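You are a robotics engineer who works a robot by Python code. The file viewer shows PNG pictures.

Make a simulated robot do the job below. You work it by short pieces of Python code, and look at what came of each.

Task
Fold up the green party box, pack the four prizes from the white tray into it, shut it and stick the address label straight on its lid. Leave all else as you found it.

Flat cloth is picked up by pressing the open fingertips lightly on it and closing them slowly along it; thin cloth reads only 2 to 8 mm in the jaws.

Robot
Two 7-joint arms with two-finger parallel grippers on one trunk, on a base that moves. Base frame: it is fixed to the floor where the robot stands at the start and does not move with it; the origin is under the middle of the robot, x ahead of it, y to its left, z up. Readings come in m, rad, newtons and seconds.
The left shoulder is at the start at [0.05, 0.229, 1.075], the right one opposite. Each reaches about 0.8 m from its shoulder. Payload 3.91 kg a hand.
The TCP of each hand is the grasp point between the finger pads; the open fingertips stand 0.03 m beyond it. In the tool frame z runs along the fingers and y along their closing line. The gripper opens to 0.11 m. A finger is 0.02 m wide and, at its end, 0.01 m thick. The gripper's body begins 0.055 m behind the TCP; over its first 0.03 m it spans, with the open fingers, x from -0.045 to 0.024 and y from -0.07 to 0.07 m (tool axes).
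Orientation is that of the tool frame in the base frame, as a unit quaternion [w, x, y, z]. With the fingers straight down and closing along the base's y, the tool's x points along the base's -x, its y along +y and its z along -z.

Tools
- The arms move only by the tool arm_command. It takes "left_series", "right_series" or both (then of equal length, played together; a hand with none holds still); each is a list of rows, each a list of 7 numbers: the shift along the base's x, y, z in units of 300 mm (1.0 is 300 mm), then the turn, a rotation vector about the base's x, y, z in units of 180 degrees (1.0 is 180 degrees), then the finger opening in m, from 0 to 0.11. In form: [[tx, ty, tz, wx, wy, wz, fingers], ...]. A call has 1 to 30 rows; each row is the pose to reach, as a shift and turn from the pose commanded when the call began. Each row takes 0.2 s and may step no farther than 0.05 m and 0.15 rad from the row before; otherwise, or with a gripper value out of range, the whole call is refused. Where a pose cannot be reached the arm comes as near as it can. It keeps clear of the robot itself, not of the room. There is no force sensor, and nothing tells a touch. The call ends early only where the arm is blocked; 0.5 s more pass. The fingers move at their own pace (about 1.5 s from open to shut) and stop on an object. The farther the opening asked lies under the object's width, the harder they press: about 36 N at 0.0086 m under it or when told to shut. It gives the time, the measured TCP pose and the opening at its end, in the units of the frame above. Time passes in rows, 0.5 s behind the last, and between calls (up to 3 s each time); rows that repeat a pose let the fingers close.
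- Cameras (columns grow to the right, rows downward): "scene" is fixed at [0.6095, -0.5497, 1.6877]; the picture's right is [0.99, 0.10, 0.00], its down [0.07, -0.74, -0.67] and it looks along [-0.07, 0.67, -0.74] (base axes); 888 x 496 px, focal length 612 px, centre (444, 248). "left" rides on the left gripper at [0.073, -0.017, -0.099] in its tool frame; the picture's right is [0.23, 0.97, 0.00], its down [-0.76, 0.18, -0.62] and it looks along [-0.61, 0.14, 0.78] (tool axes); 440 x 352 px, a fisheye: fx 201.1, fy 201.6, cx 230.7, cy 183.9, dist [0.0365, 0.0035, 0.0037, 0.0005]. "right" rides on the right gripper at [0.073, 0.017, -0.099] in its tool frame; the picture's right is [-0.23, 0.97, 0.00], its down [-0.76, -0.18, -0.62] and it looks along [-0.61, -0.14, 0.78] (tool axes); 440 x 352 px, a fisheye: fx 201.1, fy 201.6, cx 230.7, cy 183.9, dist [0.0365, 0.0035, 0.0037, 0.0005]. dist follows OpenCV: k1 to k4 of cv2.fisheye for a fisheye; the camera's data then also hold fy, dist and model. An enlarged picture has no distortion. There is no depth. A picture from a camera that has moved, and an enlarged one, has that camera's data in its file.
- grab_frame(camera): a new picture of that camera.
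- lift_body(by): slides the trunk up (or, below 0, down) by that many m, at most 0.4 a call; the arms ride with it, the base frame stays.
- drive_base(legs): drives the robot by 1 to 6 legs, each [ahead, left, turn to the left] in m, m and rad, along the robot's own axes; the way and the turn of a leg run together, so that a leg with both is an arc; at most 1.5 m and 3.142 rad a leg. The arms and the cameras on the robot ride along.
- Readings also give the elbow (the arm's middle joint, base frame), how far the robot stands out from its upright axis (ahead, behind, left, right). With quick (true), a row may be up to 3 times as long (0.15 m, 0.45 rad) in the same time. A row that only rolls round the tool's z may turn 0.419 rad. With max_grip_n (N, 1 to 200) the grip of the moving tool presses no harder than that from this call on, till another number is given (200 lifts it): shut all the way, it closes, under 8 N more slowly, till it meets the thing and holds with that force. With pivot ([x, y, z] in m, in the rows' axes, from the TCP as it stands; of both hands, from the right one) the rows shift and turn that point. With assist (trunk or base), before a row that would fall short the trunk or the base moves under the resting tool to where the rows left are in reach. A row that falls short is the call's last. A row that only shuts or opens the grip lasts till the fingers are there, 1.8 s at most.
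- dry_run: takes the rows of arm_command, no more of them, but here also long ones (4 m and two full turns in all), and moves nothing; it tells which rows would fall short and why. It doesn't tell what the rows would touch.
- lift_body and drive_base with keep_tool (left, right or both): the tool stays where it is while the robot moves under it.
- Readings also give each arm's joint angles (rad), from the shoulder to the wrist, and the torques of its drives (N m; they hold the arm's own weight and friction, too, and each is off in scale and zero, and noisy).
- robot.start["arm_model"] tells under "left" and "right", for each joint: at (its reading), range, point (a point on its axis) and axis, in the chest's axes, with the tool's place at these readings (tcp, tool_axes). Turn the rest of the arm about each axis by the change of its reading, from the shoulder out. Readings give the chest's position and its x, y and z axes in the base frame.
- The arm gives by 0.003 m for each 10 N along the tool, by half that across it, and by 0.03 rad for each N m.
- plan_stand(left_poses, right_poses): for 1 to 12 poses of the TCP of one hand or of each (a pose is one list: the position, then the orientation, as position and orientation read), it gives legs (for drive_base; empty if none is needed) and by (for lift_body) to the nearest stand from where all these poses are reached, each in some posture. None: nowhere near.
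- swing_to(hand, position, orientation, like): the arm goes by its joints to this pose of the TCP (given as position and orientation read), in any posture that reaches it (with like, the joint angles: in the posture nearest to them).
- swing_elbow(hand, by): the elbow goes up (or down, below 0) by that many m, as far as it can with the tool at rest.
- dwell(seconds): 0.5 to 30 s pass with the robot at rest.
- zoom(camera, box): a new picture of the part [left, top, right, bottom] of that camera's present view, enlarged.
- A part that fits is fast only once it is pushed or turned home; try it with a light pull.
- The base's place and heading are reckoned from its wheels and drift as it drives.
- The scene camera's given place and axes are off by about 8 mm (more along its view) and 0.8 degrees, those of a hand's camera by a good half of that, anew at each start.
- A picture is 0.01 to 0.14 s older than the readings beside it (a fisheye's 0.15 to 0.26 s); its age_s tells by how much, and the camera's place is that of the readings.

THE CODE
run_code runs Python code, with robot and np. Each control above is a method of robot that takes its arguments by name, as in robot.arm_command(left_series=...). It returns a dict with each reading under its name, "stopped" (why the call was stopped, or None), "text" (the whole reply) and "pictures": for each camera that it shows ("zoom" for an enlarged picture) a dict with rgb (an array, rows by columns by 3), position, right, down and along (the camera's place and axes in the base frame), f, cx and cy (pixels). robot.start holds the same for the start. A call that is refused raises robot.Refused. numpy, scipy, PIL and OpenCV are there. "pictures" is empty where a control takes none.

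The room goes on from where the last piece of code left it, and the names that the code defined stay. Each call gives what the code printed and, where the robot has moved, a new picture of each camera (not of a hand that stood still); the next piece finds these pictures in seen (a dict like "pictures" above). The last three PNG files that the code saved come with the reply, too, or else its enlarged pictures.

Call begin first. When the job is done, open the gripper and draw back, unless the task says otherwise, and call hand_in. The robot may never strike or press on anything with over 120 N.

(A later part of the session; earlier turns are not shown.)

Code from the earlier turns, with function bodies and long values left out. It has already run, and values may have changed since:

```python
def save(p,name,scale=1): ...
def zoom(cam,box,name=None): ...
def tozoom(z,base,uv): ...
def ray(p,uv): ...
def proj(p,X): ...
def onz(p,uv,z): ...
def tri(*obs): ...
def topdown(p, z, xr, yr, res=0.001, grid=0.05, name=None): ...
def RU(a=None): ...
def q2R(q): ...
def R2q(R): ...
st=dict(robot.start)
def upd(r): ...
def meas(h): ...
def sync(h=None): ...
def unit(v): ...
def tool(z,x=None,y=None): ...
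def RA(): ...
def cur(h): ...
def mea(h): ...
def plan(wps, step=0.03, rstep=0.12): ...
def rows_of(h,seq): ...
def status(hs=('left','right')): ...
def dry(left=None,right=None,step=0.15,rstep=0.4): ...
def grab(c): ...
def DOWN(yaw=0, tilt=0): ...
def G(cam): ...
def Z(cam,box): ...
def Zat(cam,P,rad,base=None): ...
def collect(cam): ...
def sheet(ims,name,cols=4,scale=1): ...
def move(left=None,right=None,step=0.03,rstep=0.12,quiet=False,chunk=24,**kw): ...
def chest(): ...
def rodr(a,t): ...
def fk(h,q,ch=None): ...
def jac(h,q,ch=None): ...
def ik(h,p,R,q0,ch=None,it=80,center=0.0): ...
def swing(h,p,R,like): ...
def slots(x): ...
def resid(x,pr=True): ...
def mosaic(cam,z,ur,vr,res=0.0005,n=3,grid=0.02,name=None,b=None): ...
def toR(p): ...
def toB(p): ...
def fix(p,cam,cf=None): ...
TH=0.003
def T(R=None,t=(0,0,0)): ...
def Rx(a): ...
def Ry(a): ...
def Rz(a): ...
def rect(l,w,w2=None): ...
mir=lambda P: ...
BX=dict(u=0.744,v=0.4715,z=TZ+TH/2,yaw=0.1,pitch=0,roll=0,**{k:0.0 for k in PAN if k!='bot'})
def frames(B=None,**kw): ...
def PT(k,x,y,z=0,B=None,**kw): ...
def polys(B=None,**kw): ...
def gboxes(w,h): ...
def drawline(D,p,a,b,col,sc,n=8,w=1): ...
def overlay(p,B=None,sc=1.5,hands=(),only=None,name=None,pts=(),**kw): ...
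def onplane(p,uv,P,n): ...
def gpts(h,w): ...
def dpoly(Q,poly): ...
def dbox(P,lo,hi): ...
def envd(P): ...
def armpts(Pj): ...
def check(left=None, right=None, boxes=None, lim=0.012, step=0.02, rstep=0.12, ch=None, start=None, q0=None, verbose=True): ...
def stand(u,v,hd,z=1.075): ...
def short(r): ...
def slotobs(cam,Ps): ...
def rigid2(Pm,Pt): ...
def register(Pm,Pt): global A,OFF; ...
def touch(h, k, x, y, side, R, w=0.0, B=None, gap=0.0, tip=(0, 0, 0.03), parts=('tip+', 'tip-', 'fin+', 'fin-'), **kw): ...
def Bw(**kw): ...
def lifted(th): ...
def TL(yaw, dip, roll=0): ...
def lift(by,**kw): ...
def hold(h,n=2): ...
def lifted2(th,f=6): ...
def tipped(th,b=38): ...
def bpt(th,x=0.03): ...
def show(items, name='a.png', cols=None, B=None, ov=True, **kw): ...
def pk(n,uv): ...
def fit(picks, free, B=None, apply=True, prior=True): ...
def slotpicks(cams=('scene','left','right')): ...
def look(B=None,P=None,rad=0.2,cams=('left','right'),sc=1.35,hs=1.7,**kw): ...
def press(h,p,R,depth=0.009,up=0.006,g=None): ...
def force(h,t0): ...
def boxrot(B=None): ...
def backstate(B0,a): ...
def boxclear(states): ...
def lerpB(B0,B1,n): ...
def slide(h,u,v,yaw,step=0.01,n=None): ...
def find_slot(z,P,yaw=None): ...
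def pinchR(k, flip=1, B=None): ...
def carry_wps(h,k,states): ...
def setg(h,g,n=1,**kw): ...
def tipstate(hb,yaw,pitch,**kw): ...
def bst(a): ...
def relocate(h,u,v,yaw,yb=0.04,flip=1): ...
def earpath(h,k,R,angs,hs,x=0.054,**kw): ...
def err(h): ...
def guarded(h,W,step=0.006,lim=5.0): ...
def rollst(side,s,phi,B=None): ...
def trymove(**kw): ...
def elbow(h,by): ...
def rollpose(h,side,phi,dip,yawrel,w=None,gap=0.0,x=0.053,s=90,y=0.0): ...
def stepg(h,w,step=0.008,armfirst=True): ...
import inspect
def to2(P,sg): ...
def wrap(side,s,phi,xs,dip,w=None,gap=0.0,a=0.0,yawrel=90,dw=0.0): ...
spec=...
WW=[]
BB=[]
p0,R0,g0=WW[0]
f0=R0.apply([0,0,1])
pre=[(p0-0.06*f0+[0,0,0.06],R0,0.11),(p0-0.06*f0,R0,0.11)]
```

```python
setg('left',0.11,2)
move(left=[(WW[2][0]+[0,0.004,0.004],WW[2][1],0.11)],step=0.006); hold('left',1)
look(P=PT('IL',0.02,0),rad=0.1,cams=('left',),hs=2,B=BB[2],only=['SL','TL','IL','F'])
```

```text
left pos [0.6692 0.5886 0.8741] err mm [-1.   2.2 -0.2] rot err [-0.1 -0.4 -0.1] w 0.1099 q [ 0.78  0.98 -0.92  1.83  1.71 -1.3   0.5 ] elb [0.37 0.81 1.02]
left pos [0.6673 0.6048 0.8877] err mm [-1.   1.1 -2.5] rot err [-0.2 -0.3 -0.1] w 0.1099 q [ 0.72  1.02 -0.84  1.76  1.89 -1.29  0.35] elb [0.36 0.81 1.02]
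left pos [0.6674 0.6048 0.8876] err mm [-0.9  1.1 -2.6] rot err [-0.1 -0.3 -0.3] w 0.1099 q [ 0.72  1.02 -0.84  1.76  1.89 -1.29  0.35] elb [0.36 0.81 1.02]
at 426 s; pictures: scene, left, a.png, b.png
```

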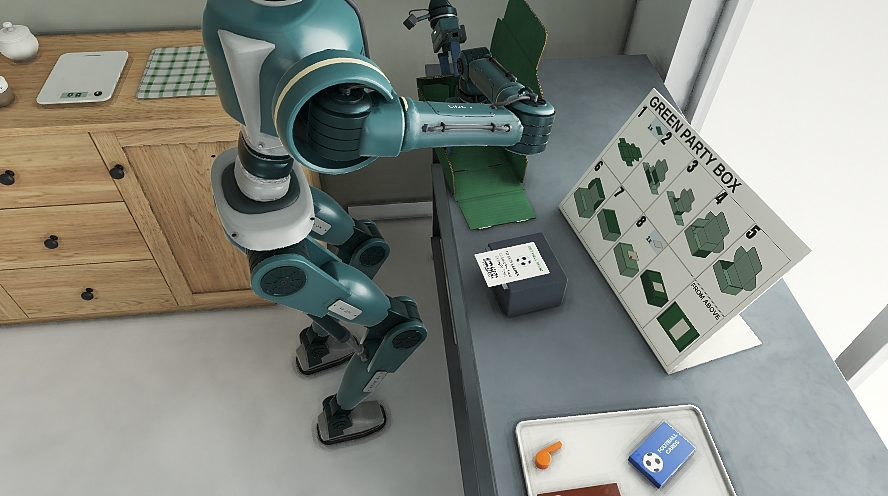

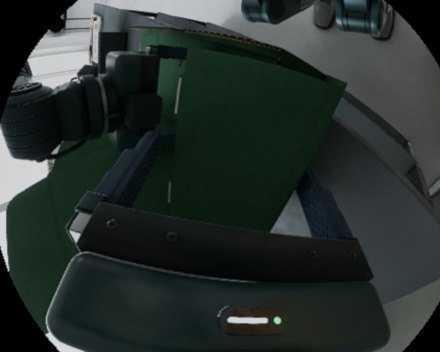

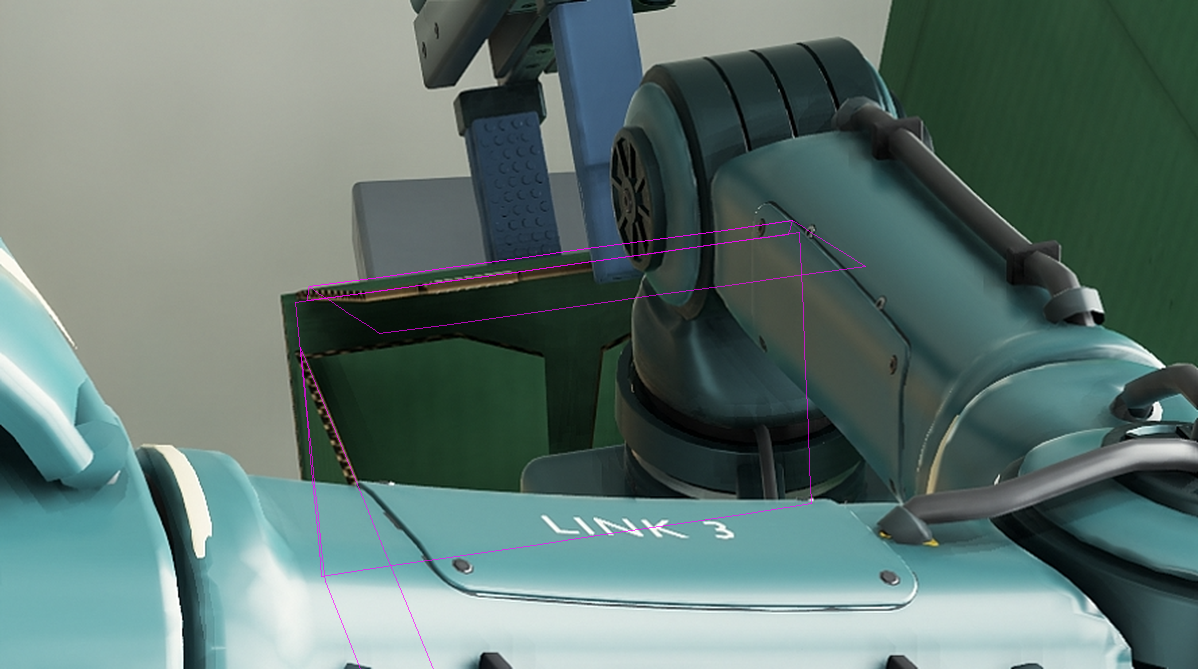

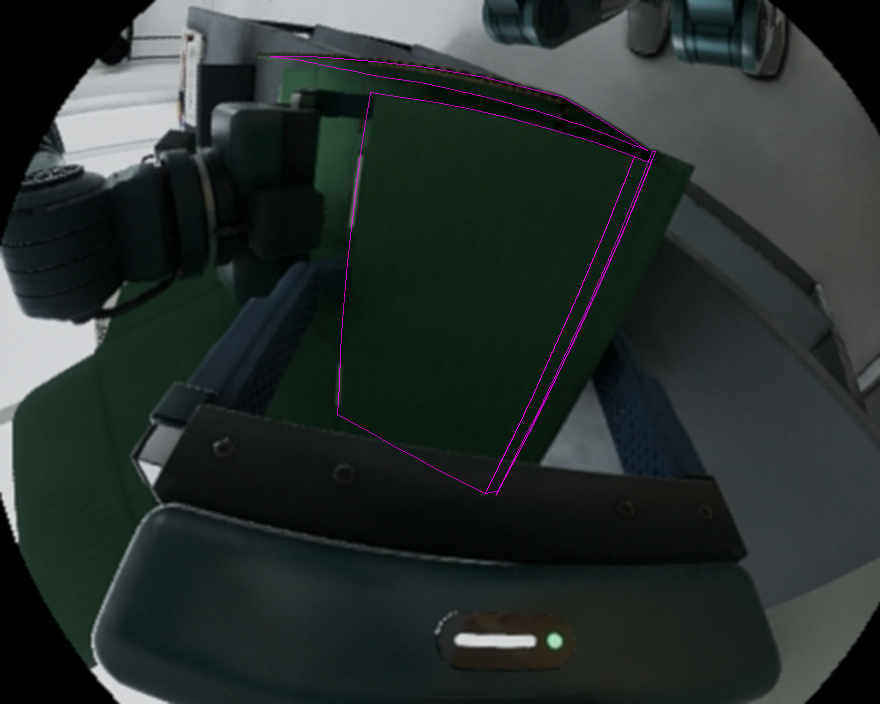

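```python
def wrappath(side,phi0,gap=-0.0015,dW=0.004,a=0.0):
    P=[0,70,87,100,112,124,135,146,157,168,180]
    dipf=lambda ph:np.interp(ph,P,[40,42,49,57,64,71,78,85,90,90,90]); xsf=lambda ph:np.interp(ph,P,[.045,.045,.045,.046,.046,.046,.045,.043,.040,.038,.038])
    out=[]; w0=wrap(side,90,phi0,xsf(phi0),dipf(phi0),None,gap,a)[0][2]
    for w in np.arange(0.11,w0+0.002,-dW): out.append(wrap(side,90,phi0,xsf(phi0),dipf(phi0),w,gap,a))
    last=out[-1][0][2]
    for ph in np.arange(phi0,180.1,0.25):
        r=wrap(side,90,ph,xsf(ph),dipf(ph),None,gap,a)
        if last-r[0][2]>=dW-0.0003: out.append(r); last=r[0][2]
    return out
WP=wrappath('L',84)
for i,(w,B,info) in enumerate(WP): print(i,round(B['TL']*2,1),round(w[2],4),info,np.round(to2(w[0],1),4))
guarded('left',[WW[2],WW[3],WP[0][0]],step=0.006,lim=7)
def runwrap(h,WP,i0,i1,lim=7):
    for i in range(i0,i1,2):
        W=[]
        for w,B,info in WP[i:min(i+2,i1)]: W+=[w,w]
        move(**{h:W},step=0.008,quiet=True); BX.update({k:B[k] for k in B if k[0] in 'STI'})
        print(i,round(err(h),1),st[h+'_grip_width'],round(w[2],4),end=' | ')
        if err(h)>lim or abs(st[h+'_grip_width']-w[2])>0.004: print('resist'); return False
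    print(); return True
runwrap('left',WP,1,13)
status(); look(P=PT('IL',0.02,0),rad=0.1,cams=('left',),hs=2,only=['SL','TL','IL','F'])
```

```text
0 84.0 0.11 (0.0736, 0.0502) [0.0979 0.1042]
1 84.0 0.106 (0.0736, 0.0502) [0.0994 0.1028]
2 84.0 0.102 (0.0736, 0.0502) [0.1009 0.1015]
3 84.0 0.098 (0.0736, 0.0502) [0.1024 0.1001]
4 84.0 0.094 (0.0736, 0.0502) [0.1039 0.0988]
5 84.0 0.09 (0.0736, 0.0502) [0.1053 0.0975]
6 84.0 0.086 (0.0736, 0.0502) [0.1068 0.0961]
7 84.0 0.082 (0.0736, 0.0502) [0.1083 0.0948]
8 84.0 0.078 (0.0736, 0.0502) [0.1098 0.0934]
9 84.0 0.0736 (0.0736, 0.0502) [0.1114 0.0919]
10 89.2 0.0697 (0.0697, 0.0488) [0.1108 0.0905]
11 95.2 0.0659 (0.0659, 0.0483) [0.1094 0.0893]
12 101.0 0.0622 (0.0622, 0.0477) [0.1083 0.088 ]
13 107.2 0.0584 (0.0584, 0.0472) [0.1074 0.0863]
14 113.2 0.0546 (0.0546, 0.0467) [0.1066 0.0848]
15 119.0 0.0508 (0.0508, 0.0462) [0.1061 0.0833]
16 124.8 0.0471 (0.0471, 0.0458) [0.1057 0.0819]
17 131.2 0.0434 (0.0434, 0.0461) [0.1049 0.0798]
18 137.8 0.0396 (0.0396, 0.0466) [0.1044 0.0775]
19 144.0 0.0359 (0.0359, 0.0473) [0.1039 0.0751]
20 149.8 0.0322 (0.0322, 0.0478) [0.1042 0.0729]
21 155.2 0.0284 (0.0284, 0.0482) [0.1047 0.0707]
22 160.0 0.0246 (0.0246, 0.0476) [0.1062 0.0695]
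23 164.8 0.0207 (0.0207, 0.0469) [0.1081 0.0686]
24 169.5 0.0169 (0.0169, 0.0462) [0.1101 0.068 ]
25 174.2 0.013 (0.013, 0.0452) [0.112 0.068]
26 179.0 0.0093 (0.0093, 0.0446) [0.1139 0.068 ]
2.4 3.4 3.5 
1 2.2 0.1024 0.102 | 3 1.1 0.0944 0.094 | 5 1.9 0.0856 0.086 | 7 0.6 0.078 0.078 | 9 2.7 0.0704 0.0697 | 11 1.6 0.0625 0.0622 | 
left pos [0.6685 0.589  0.8687] err mm [-1.3 -0.5 -0.8] rot err [-0.4 -0.5 -0.2] w 0.0625 q [ 0.79  0.97 -0.93  1.85  1.64 -1.32  0.54] elb [0.38 0.8  1.01]
right pos [0.6914 0.4393 0.8135] err mm [ 0.  -1.5 11.5] rot err [-0.  -0.   0.3] w 0.0998 q [ 1.34  0.14 -1.75  1.57  1.34 -1.37  0.03] elb [0.73 0.15 1.07]
at 435 s; pictures: scene, left, a.png, b.png
```

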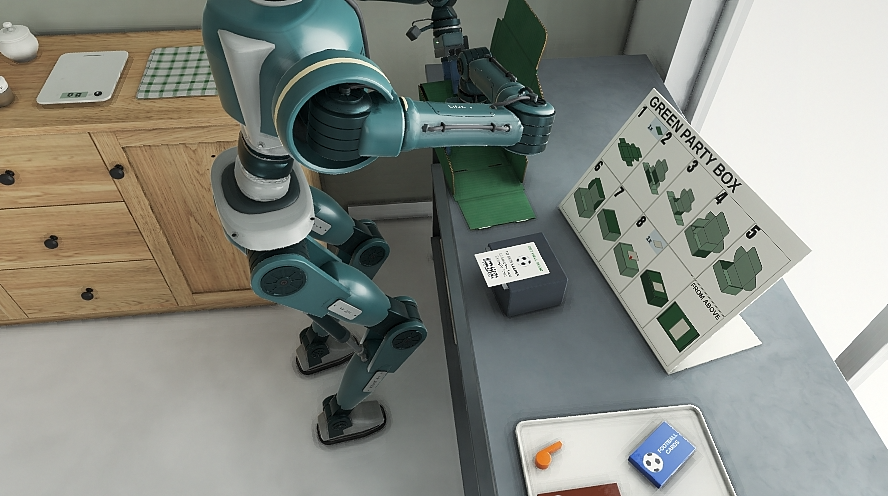

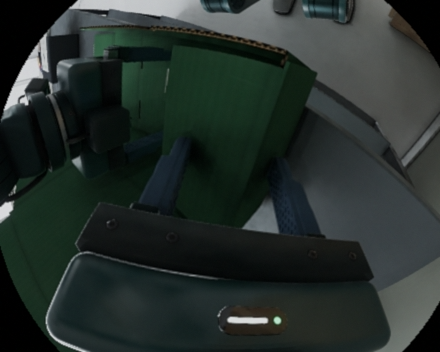

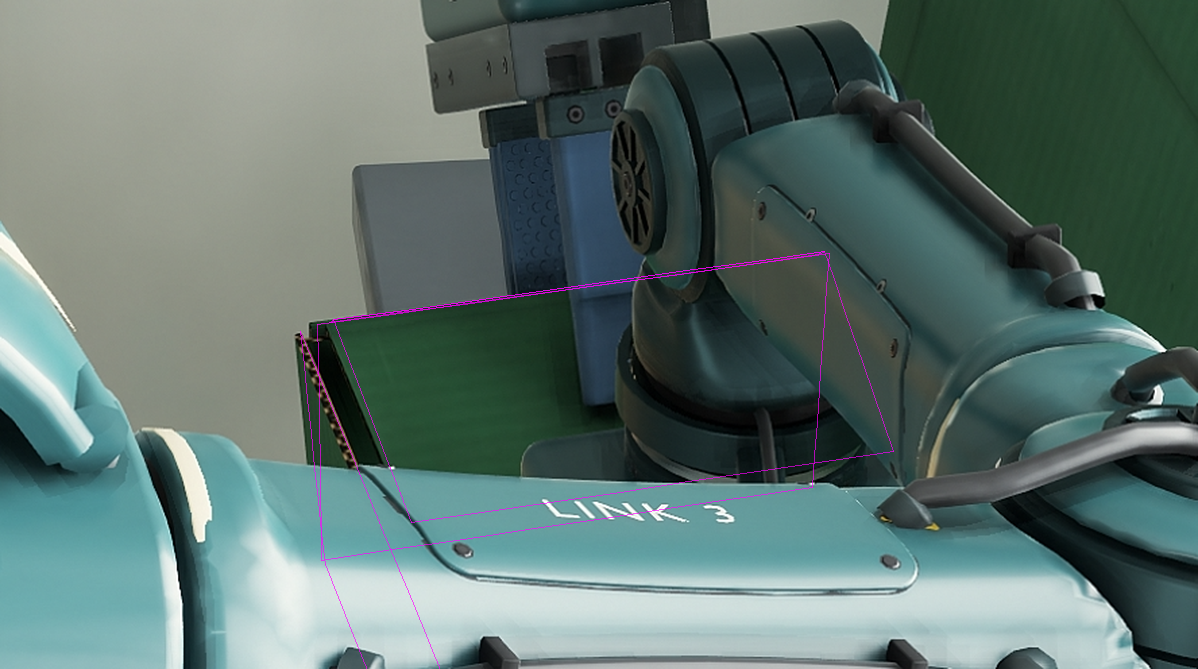

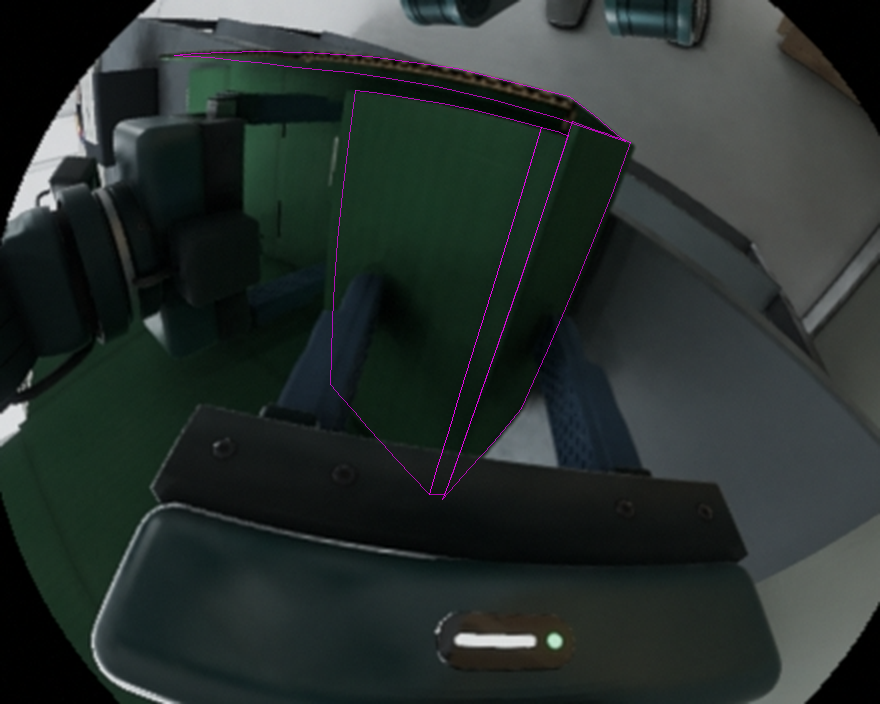

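```python
runwrap('left',WP,13,23)
status(); look(P=PT('IL',0.02,0),rad=0.1,cams=('left',),hs=2,only=['SL','TL','IL','F'])
```

```text
13 1.6 0.0545 0.0546 | 15 1.4 0.0471 0.0471 | 17 1.7 0.0395 0.0396 | 19 1.4 0.0317 0.0322 | 21 1.1 0.0248 0.0246 | 
left pos [0.6697 0.5877 0.852 ] err mm [-0.3  0.3  1. ] rot err [-0.2 -0.3 -0.2] w 0.0248 q [ 0.99  0.79 -1.18  1.92  1.18 -1.66  0.9 ] elb [0.44 0.78 1.02]
right pos [0.6915 0.4394 0.8135] err mm [ 0.  -1.4 11.5] rot err [0.1 0.1 0.3] w 0.0998 q [ 1.34  0.14 -1.75  1.57  1.34 -1.37  0.03] elb [0.73 0.15 1.07]
at 441 s; pictures: scene, left, a.png, b.png
```

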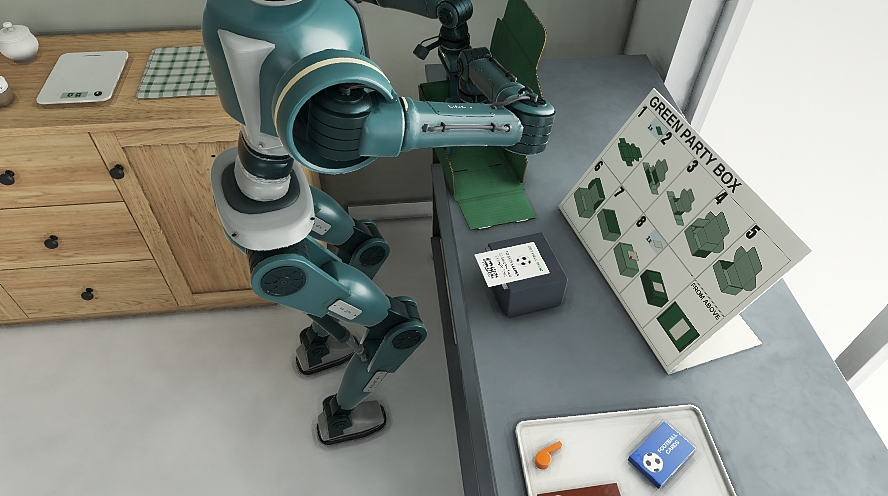

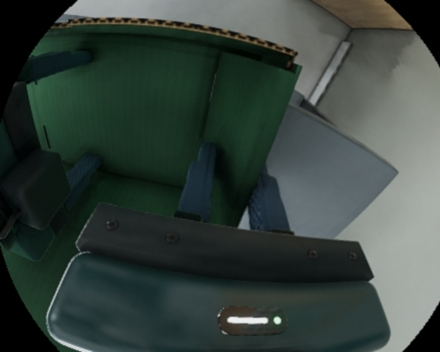

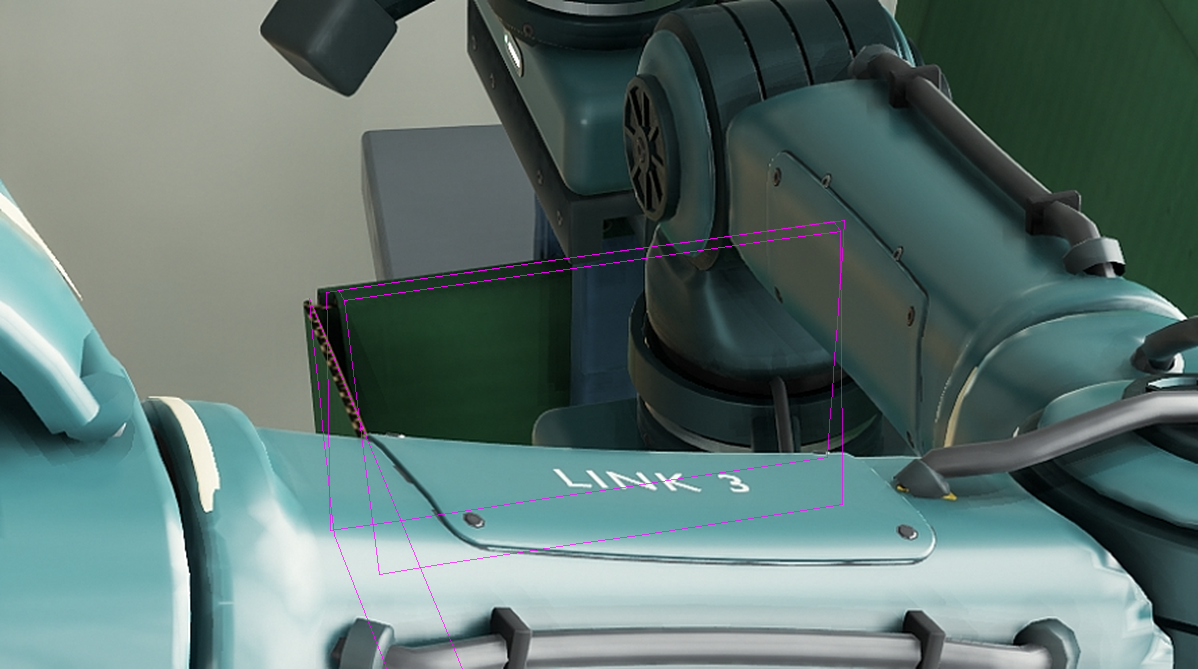

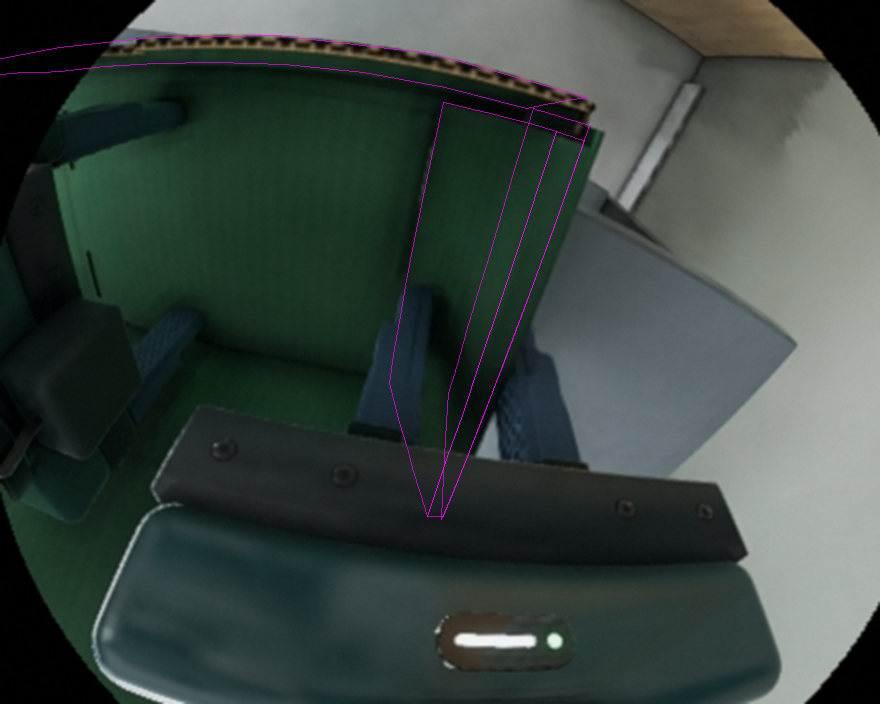

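```python
runwrap('left',WP,23,27)
status(); 
show([(Zat('left',PT('bot',-0.04,0.11,0.02),0.06),1.3),(G('left'),2)],'b.png',ov=False)
```

```text
23 3.2 0.0211 0.0169 | resist
left pos [0.668  0.5896 0.8518] err mm [-1.5 -1.6  2.3] rot err [-0.6 -0.4 -0.2] w 0.0211 q [ 0.99  0.8  -1.18  1.93  1.19 -1.65  0.9 ] elb [0.44 0.79 1.02]
right pos [0.6914 0.4393 0.8135] err mm [ 0.  -1.5 11.5] rot err [0.1 0.1 0.3] w 0.0998 q [ 1.34  0.14 -1.75  1.57  1.34 -1.36  0.03] elb [0.73 0.15 1.07]
at 442 s; pictures: scene, left, b.png
```

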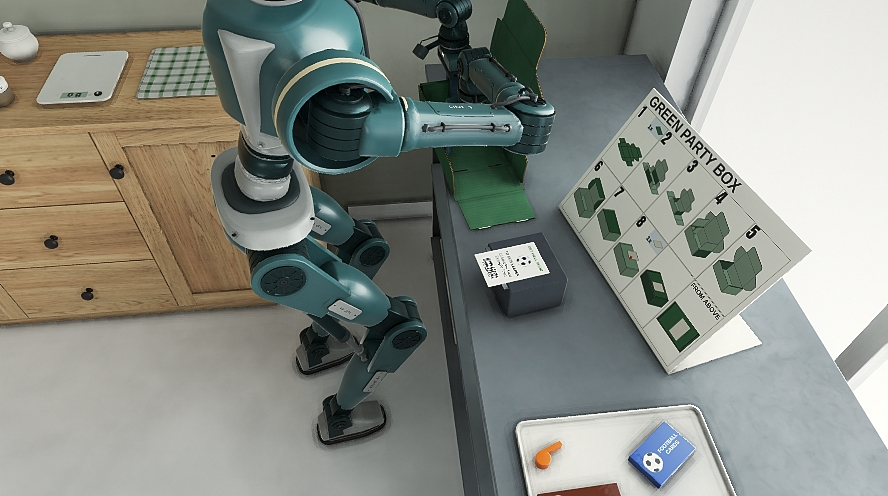

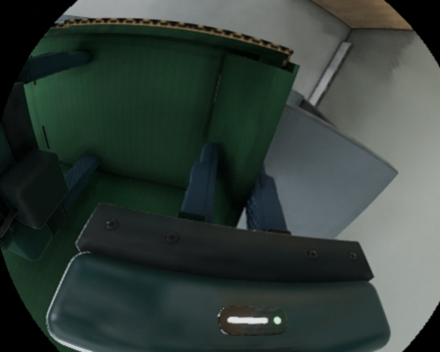

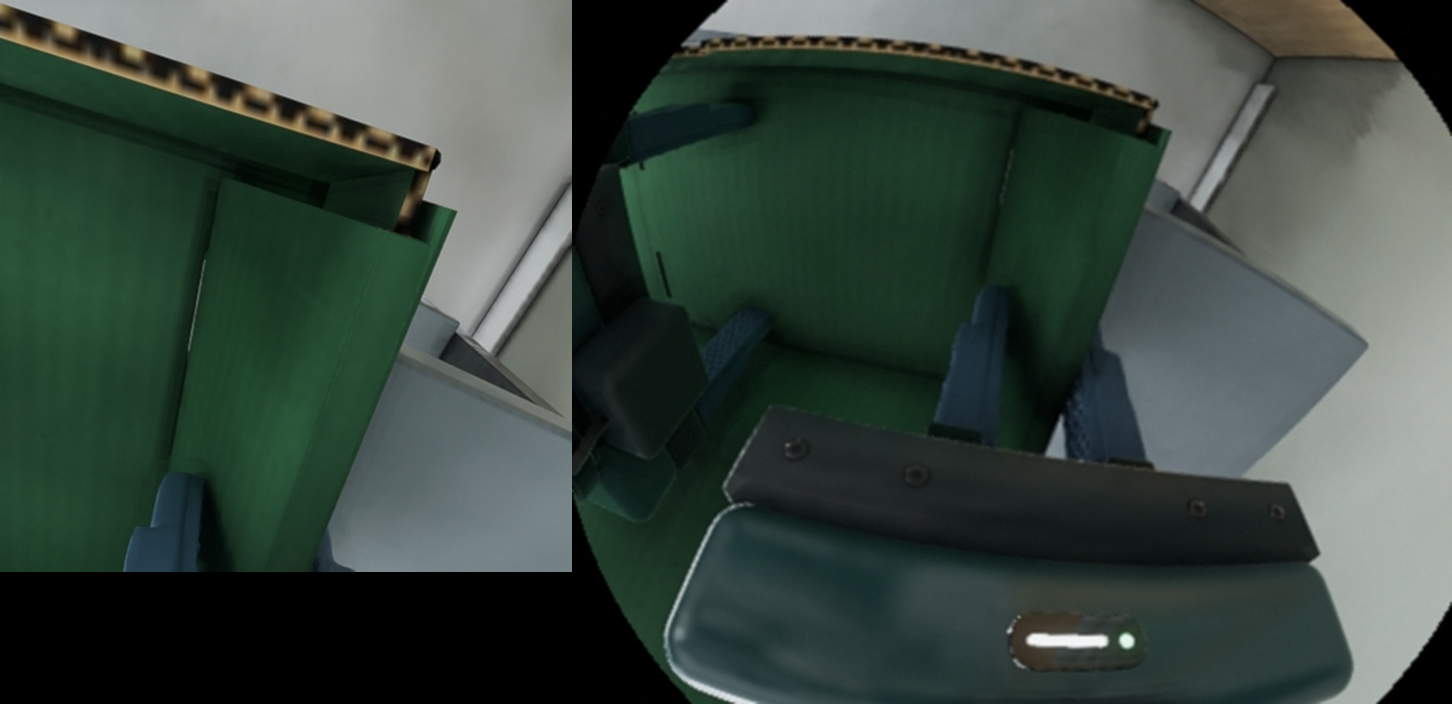

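```python
W=[]
for xs,w in [(0.038,0.0246),(0.031,0.0285),(0.024,0.0322),(0.017,0.036),(0.015,0.036)]:
    wp,B,info=wrap('L',90,160,xs,90,w,-0.001); W+=[wp,wp]; print(info,w)
move(left=W,step=0.008)
for w in [0.032,0.028,0.024,0.020,0.016,0.012]:
    wp,B,info=wrap('L',90,160,0.015,90,w,-0.001)
    wm=st['left_grip_width']
    # keep the outer finger on the wall, by the measured opening
    wq=wrap('L',90,160,0.015,90,max(w,wm-0.005),-0.001)[0]
    move(left=[(wq[0],wq[1],w)]*3,step=0.008,quiet=True); print(w,st['left_grip_width'],round(err('left'),1))
status()
show([(Zat('left',PT('bot',-0.04,0.11,0.02),0.06),1.3),(G('left'),2)],'b.png',ov=False)
```

```text
(0.0256, 0.0492) 0.0246
(0.0282, 0.0566) 0.0285
(0.0307, 0.0641) 0.0322
(0.0333, 0.0715) 0.036
(0.034, 0.0737) 0.036
left pos [0.6702 0.5821 0.8263] err mm [-0.6 -0.2 -0.2] rot err [-0.  -0.3 -0.2] w 0.0356 q [ 0.95  0.77 -1.21  1.9   1.13 -1.61  0.9 ] elb [0.44 0.78 1.01]
0.032 0.0319 2.8
0.028 0.0291 2.5
0.024 0.0269 2.3
0.02 0.0232 1.2
0.016 0.0209 1.9
0.012 0.0167 1.0
left pos [0.6693 0.592  0.8275] err mm [-0.  -0.2  1. ] rot err [-1.2 -0.4 -0.3] w 0.0167 q [ 0.94  0.8  -1.19  1.89  1.15 -1.6   0.87] elb [0.43 0.78 1.01]
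right pos [0.6913 0.4396 0.8135] err mm [-0.1 -1.2 11.5] rot err [0.1 0.1 0.3] w 0.0998 q [ 1.34  0.14 -1.75  1.57  1.34 -1.36  0.03] elb [0.73 0.15 1.07]
at 448 s; pictures: scene, left, b.png
```

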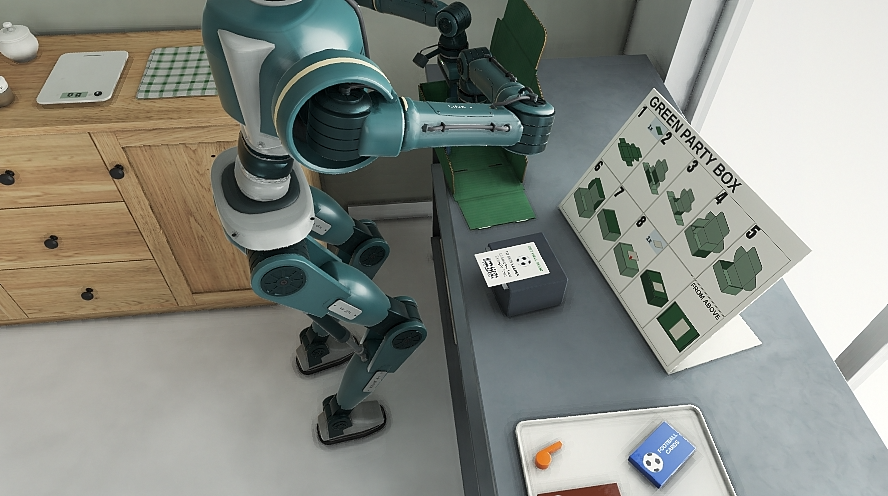

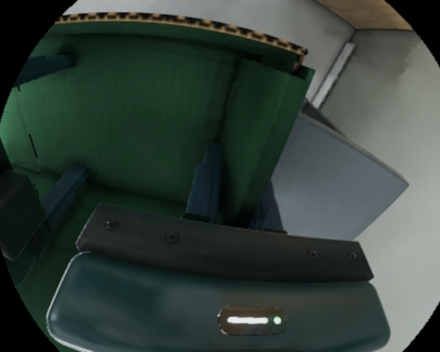

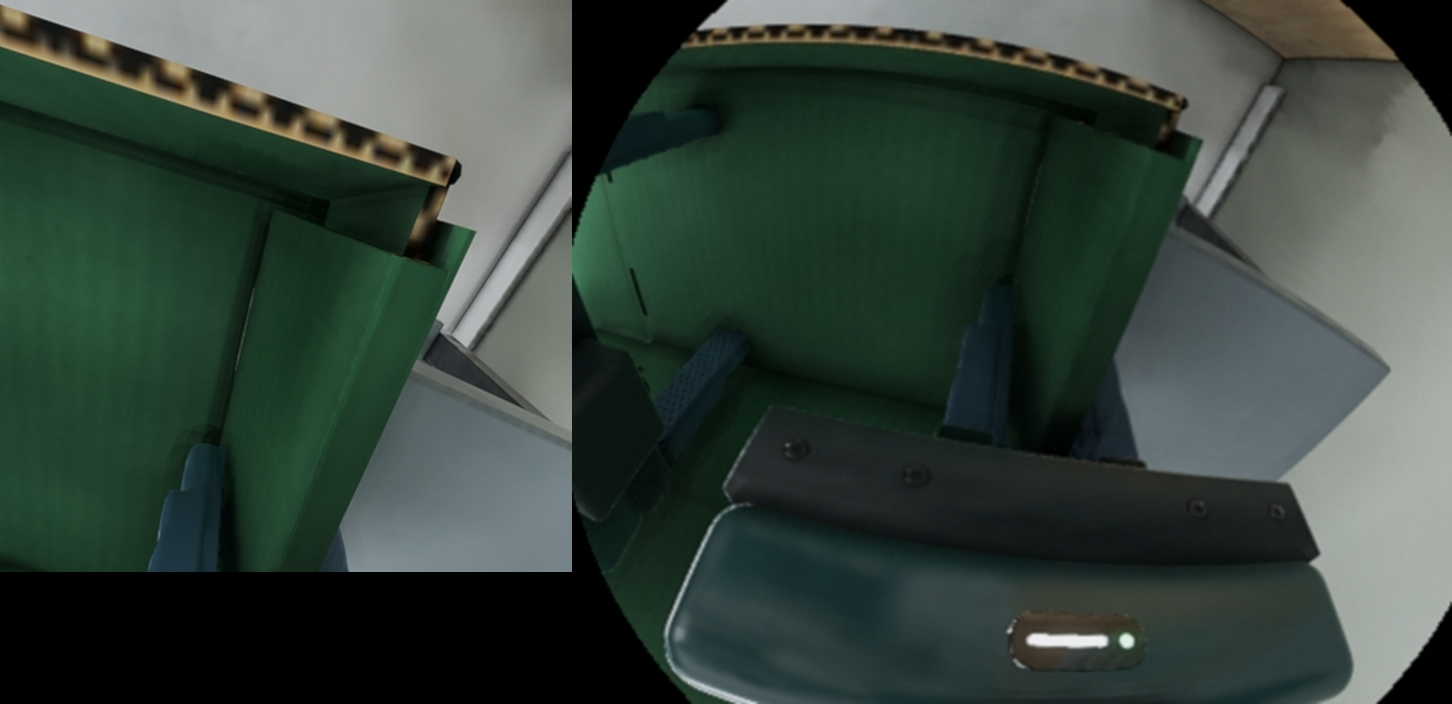

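```python
for w in [0.008,0.004,0.0]:
    wq=wrap('L',90,160,0.015,90,max(0.010,st['left_grip_width']-0.004),-0.0005)[0]
    move(left=[(wq[0],wq[1],w)]*3,step=0.008,quiet=True); print(w,st['left_grip_width'],round(err('left'),1))
status()
show([(Zat('left',PT('bot',-0.04,0.11,0.02),0.06),1.3),(G('left'),2)],'b.png',ov=False)
```

```text
0.008 0.0089 1.8
0.004 0.0089 1.0
0.0 0.0089 1.0
left pos [0.6679 0.5959 0.8267] err mm [-1.   0.2  0.2] rot err [-0.  -0.2 -0.3] w 0.0089 q [ 0.95  0.8  -1.2   1.89  1.14 -1.61  0.87] elb [0.43 0.78 1.01]
right pos [0.6917 0.4411 0.8134] err mm [ 0.3  0.3 11.4] rot err [0.2 0.1 0.4] w 0.0998 q [ 1.34  0.14 -1.75  1.57  1.34 -1.36  0.03] elb [0.73 0.15 1.07]
at 455 s; pictures: scene, left, b.png
```

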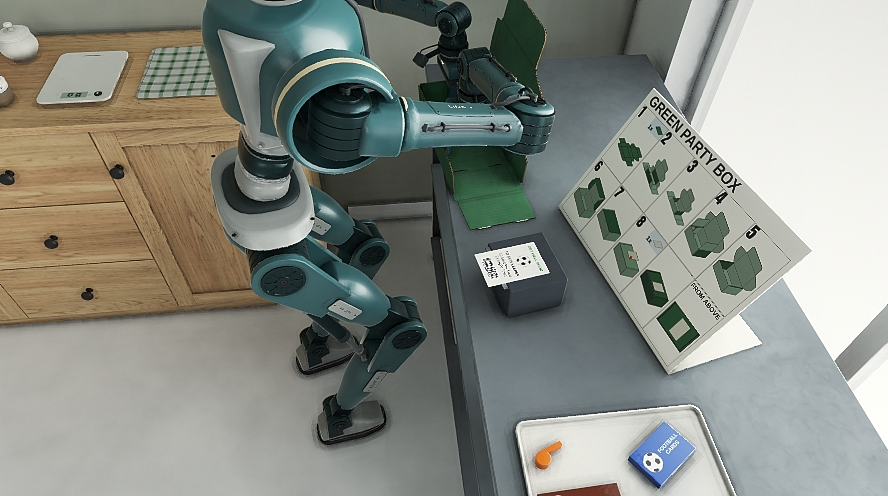

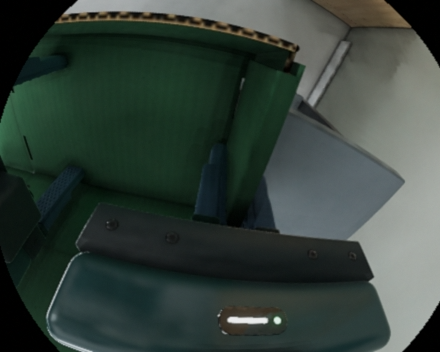

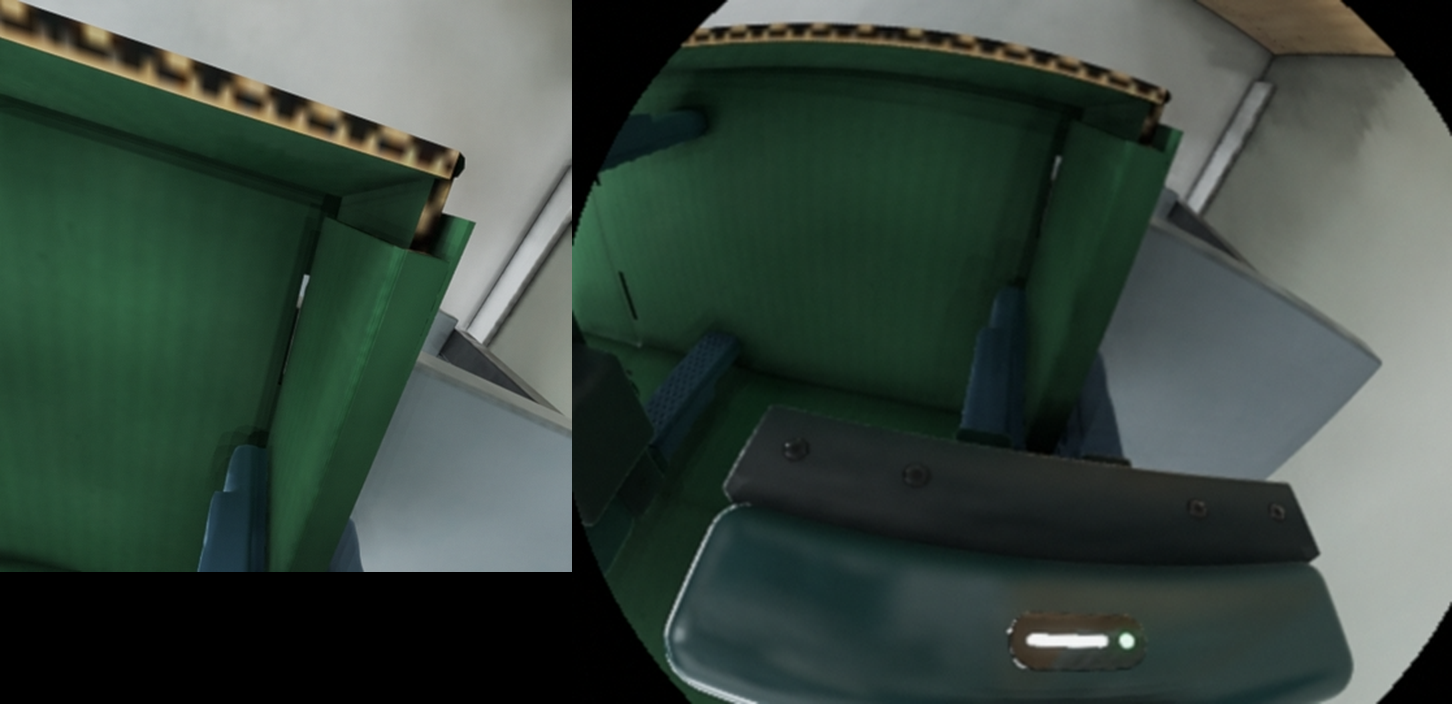

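```python
setg('left',0.035,2)
BX.update(SL=90,TL=90,IL=90)
p,R=cur('left'); move(left=[(p+[0,0,0.09],R)],step=0.015); hold('left',1)
look(P=PT('IL',0.02,0),rad=0.1,cams=('left',),hs=2,ov=False)
```

```text
left pos [0.6683 0.5966 0.8262] err mm [-0.6  1.  -0.3] rot err [-0.  -0.3 -0.3] w 0.0351 q [ 0.95  0.8  -1.2   1.9   1.14 -1.61  0.87] elb [0.44 0.78 1.01]
left pos [0.665  0.5976 0.9166] err mm [-3.9  2.   0.1] rot err [ 0.1 -0.3 -0.2] w 0.0351 q [ 1.1   0.82 -1.11  1.98  1.32 -1.78  0.92] elb [0.44 0.79 1.04]
left pos [0.6651 0.5975 0.9164] err mm [-3.8  1.9 -0.1] rot err [ 0.1 -0.3 -0.2] w 0.0351 q [ 1.1   0.82 -1.11  1.98  1.32 -1.78  0.92] elb [0.44 0.79 1.04]
at 458 s; pictures: scene, left, a.png, b.png
```

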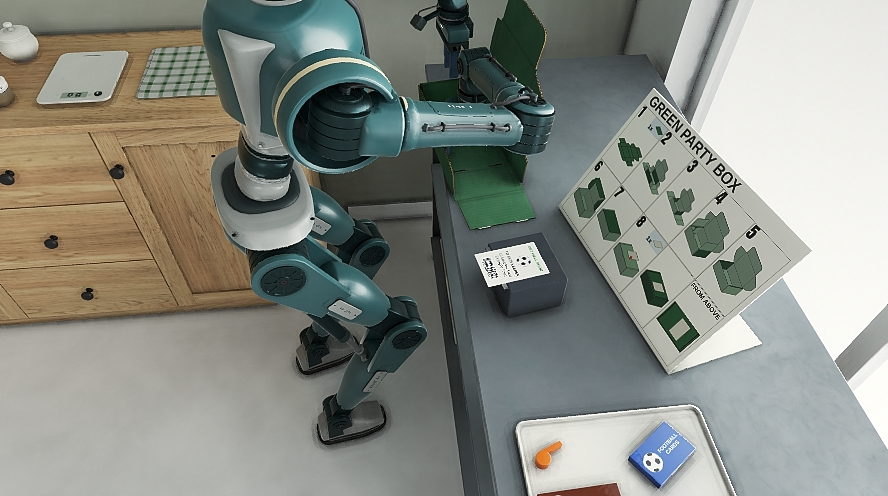

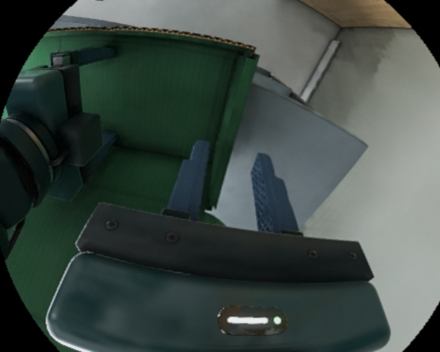

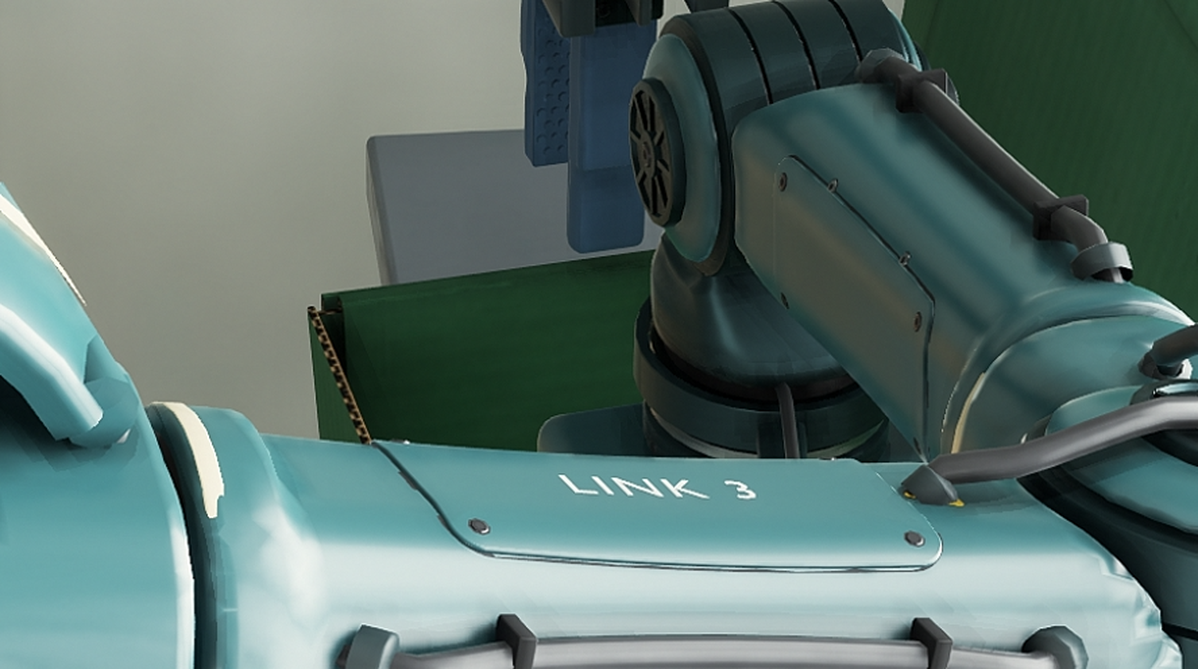

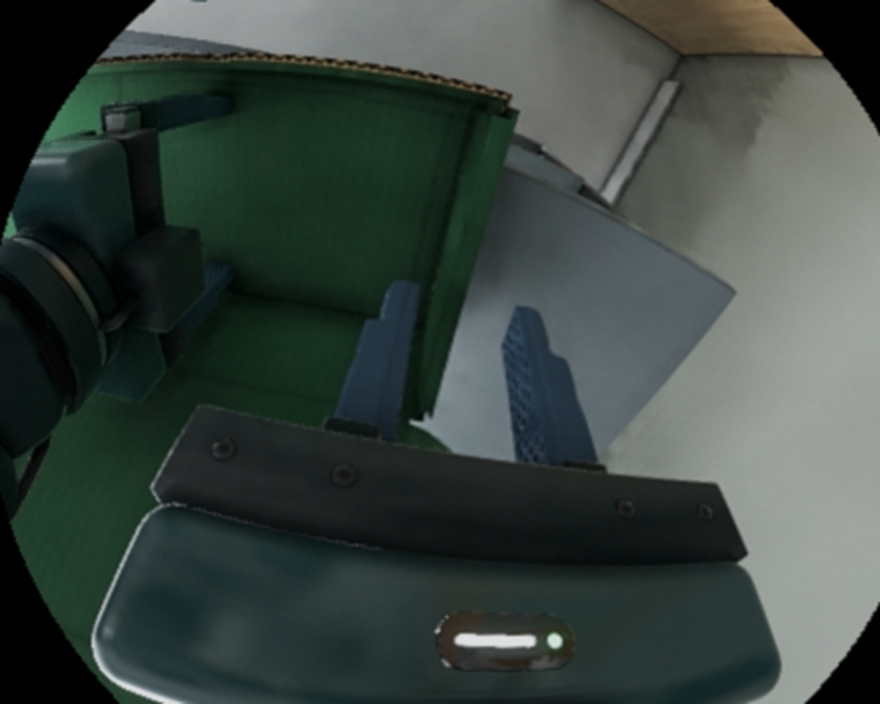

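```python
p,R=cur('right'); move(right=[(p+[0,0,0.02],R)],step=0.006,quiet=True)
move(right=[(p+[0,0,0.03],R,0.07),(p+[-0.01,-0.0,0.13],R)],step=0.02,quiet=True)
move(right=[(np.array([0.66,0.27,0.96]),R,0.07)],step=0.03); hold('right',1)
pk_=slotpicks(); print(len(pk_))
look(rad=0.17)
```

```text
right pos [0.6585 0.2678 0.9578] err mm [-1.5 -2.2 -2.2] rot err [ 0.2 -0.   0.3] w 0.0699 q [ 1.57  0.73 -1.55  2.29  1.58 -1.58  0.12] elb [ 0.72 -0.03  1.14]
right pos [0.6582 0.2677 0.9582] err mm [-1.8 -2.3 -1.8] rot err [-0.  -0.   0.3] w 0.0699 q [ 1.57  0.72 -1.55  2.29  1.59 -1.59  0.12] elb [ 0.72 -0.02  1.14]
left 2; left 3; right 3; 3
at 463 s; pictures: scene, right, a.png, b.png
```

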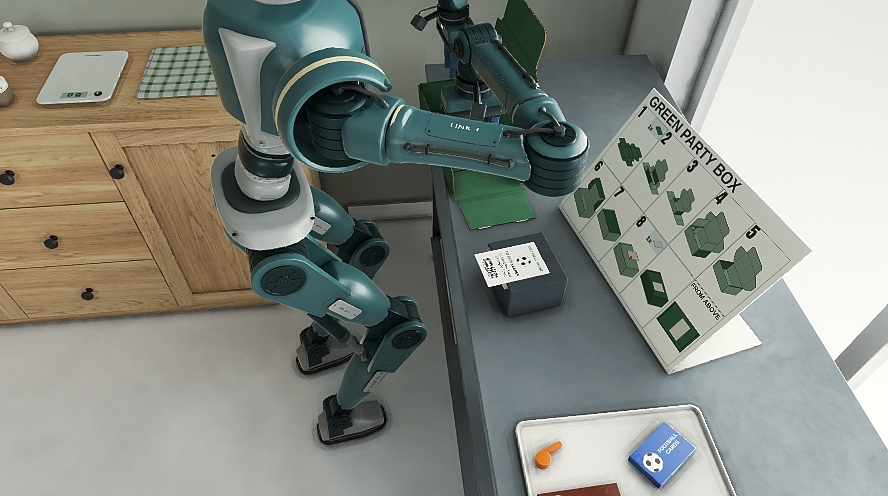

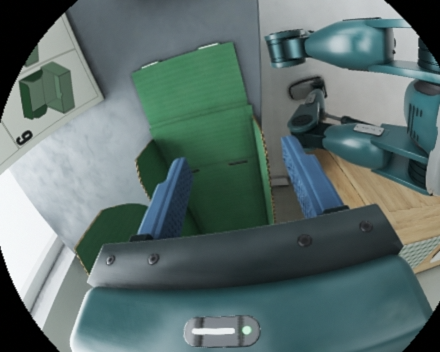

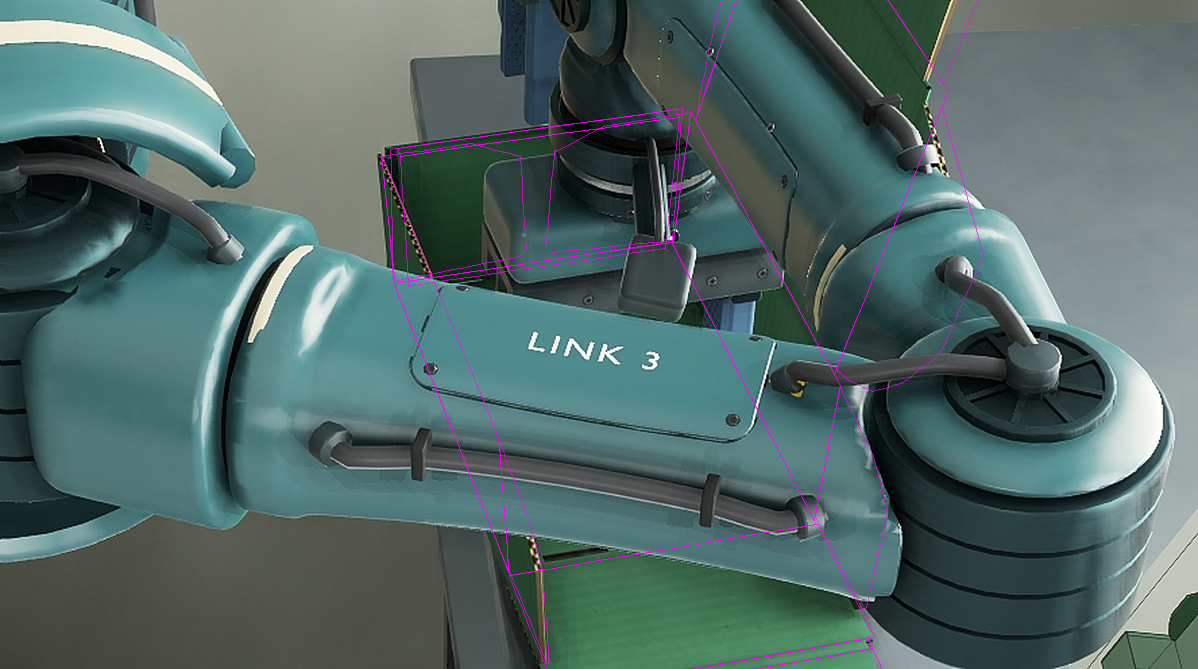

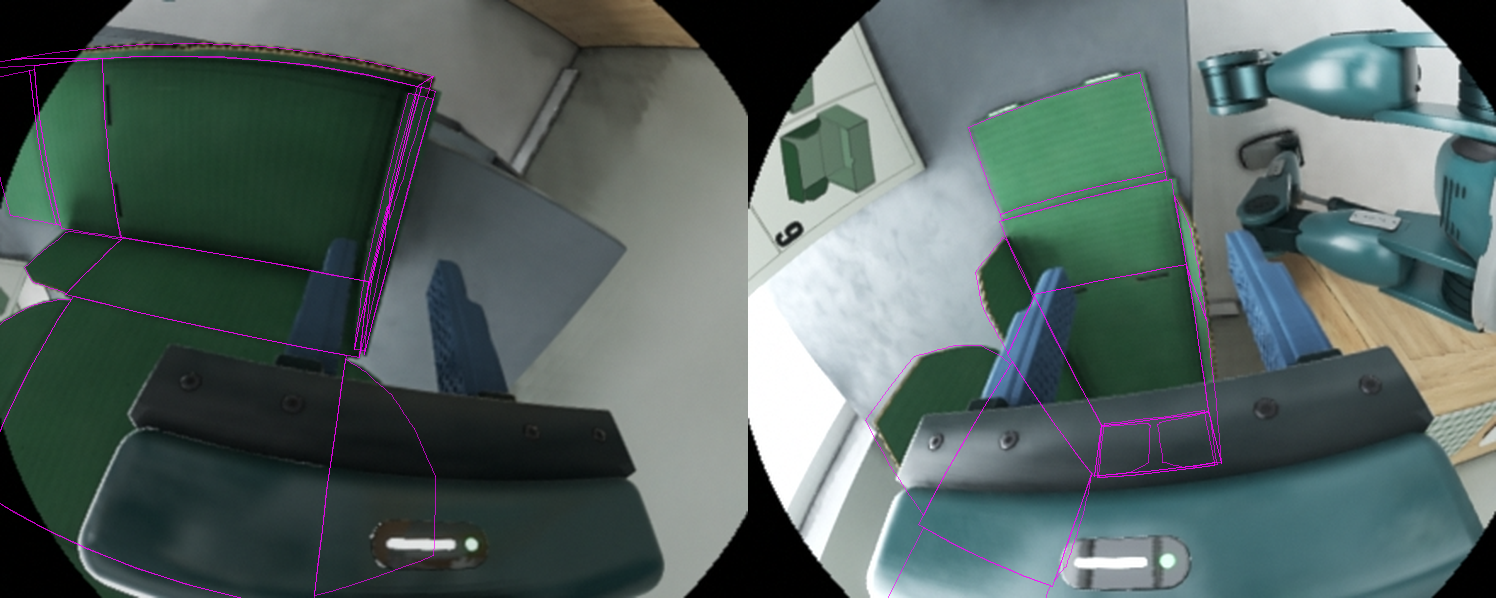

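```python
fit(pk_,'u v yaw'); BX['lid']=-9
BX0=dict(BX)
BX.update(u=0.688,v=0.48,yaw=-8)
yw=BX['yaw']
Rh=DOWN(yw-90); ph=PT('bot',0.002,0.04,0.0015+0.03)
qL,e,_=ik('left',ph,Rh,np.array(st['left_joint angles']),None,it=200,center=0.1) if False else (None,None,None)
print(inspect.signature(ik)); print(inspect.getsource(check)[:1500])
```

```text
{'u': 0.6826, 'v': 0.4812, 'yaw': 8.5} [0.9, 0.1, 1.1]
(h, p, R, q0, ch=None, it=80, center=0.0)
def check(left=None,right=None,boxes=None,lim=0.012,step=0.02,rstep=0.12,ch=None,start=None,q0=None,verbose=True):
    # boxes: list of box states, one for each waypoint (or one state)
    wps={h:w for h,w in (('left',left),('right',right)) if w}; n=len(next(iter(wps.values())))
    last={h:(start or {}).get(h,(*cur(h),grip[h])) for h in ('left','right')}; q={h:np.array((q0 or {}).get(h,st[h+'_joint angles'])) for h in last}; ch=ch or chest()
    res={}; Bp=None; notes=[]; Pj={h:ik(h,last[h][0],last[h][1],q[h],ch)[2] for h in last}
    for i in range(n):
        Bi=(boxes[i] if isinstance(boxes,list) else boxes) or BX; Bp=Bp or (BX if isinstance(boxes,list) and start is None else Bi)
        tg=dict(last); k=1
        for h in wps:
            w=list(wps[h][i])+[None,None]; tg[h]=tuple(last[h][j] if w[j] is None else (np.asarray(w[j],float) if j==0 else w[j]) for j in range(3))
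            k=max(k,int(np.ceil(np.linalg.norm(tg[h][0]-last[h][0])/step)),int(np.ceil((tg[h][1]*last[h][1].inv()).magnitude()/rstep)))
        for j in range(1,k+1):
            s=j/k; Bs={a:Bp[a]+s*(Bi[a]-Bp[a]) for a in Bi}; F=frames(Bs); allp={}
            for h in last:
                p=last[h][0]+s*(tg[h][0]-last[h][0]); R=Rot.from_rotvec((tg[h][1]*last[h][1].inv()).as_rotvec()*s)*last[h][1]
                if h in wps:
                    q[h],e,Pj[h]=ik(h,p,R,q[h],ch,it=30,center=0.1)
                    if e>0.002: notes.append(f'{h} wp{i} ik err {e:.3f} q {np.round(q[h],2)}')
at 463 s; pictures: none, as the robot has not moved
```

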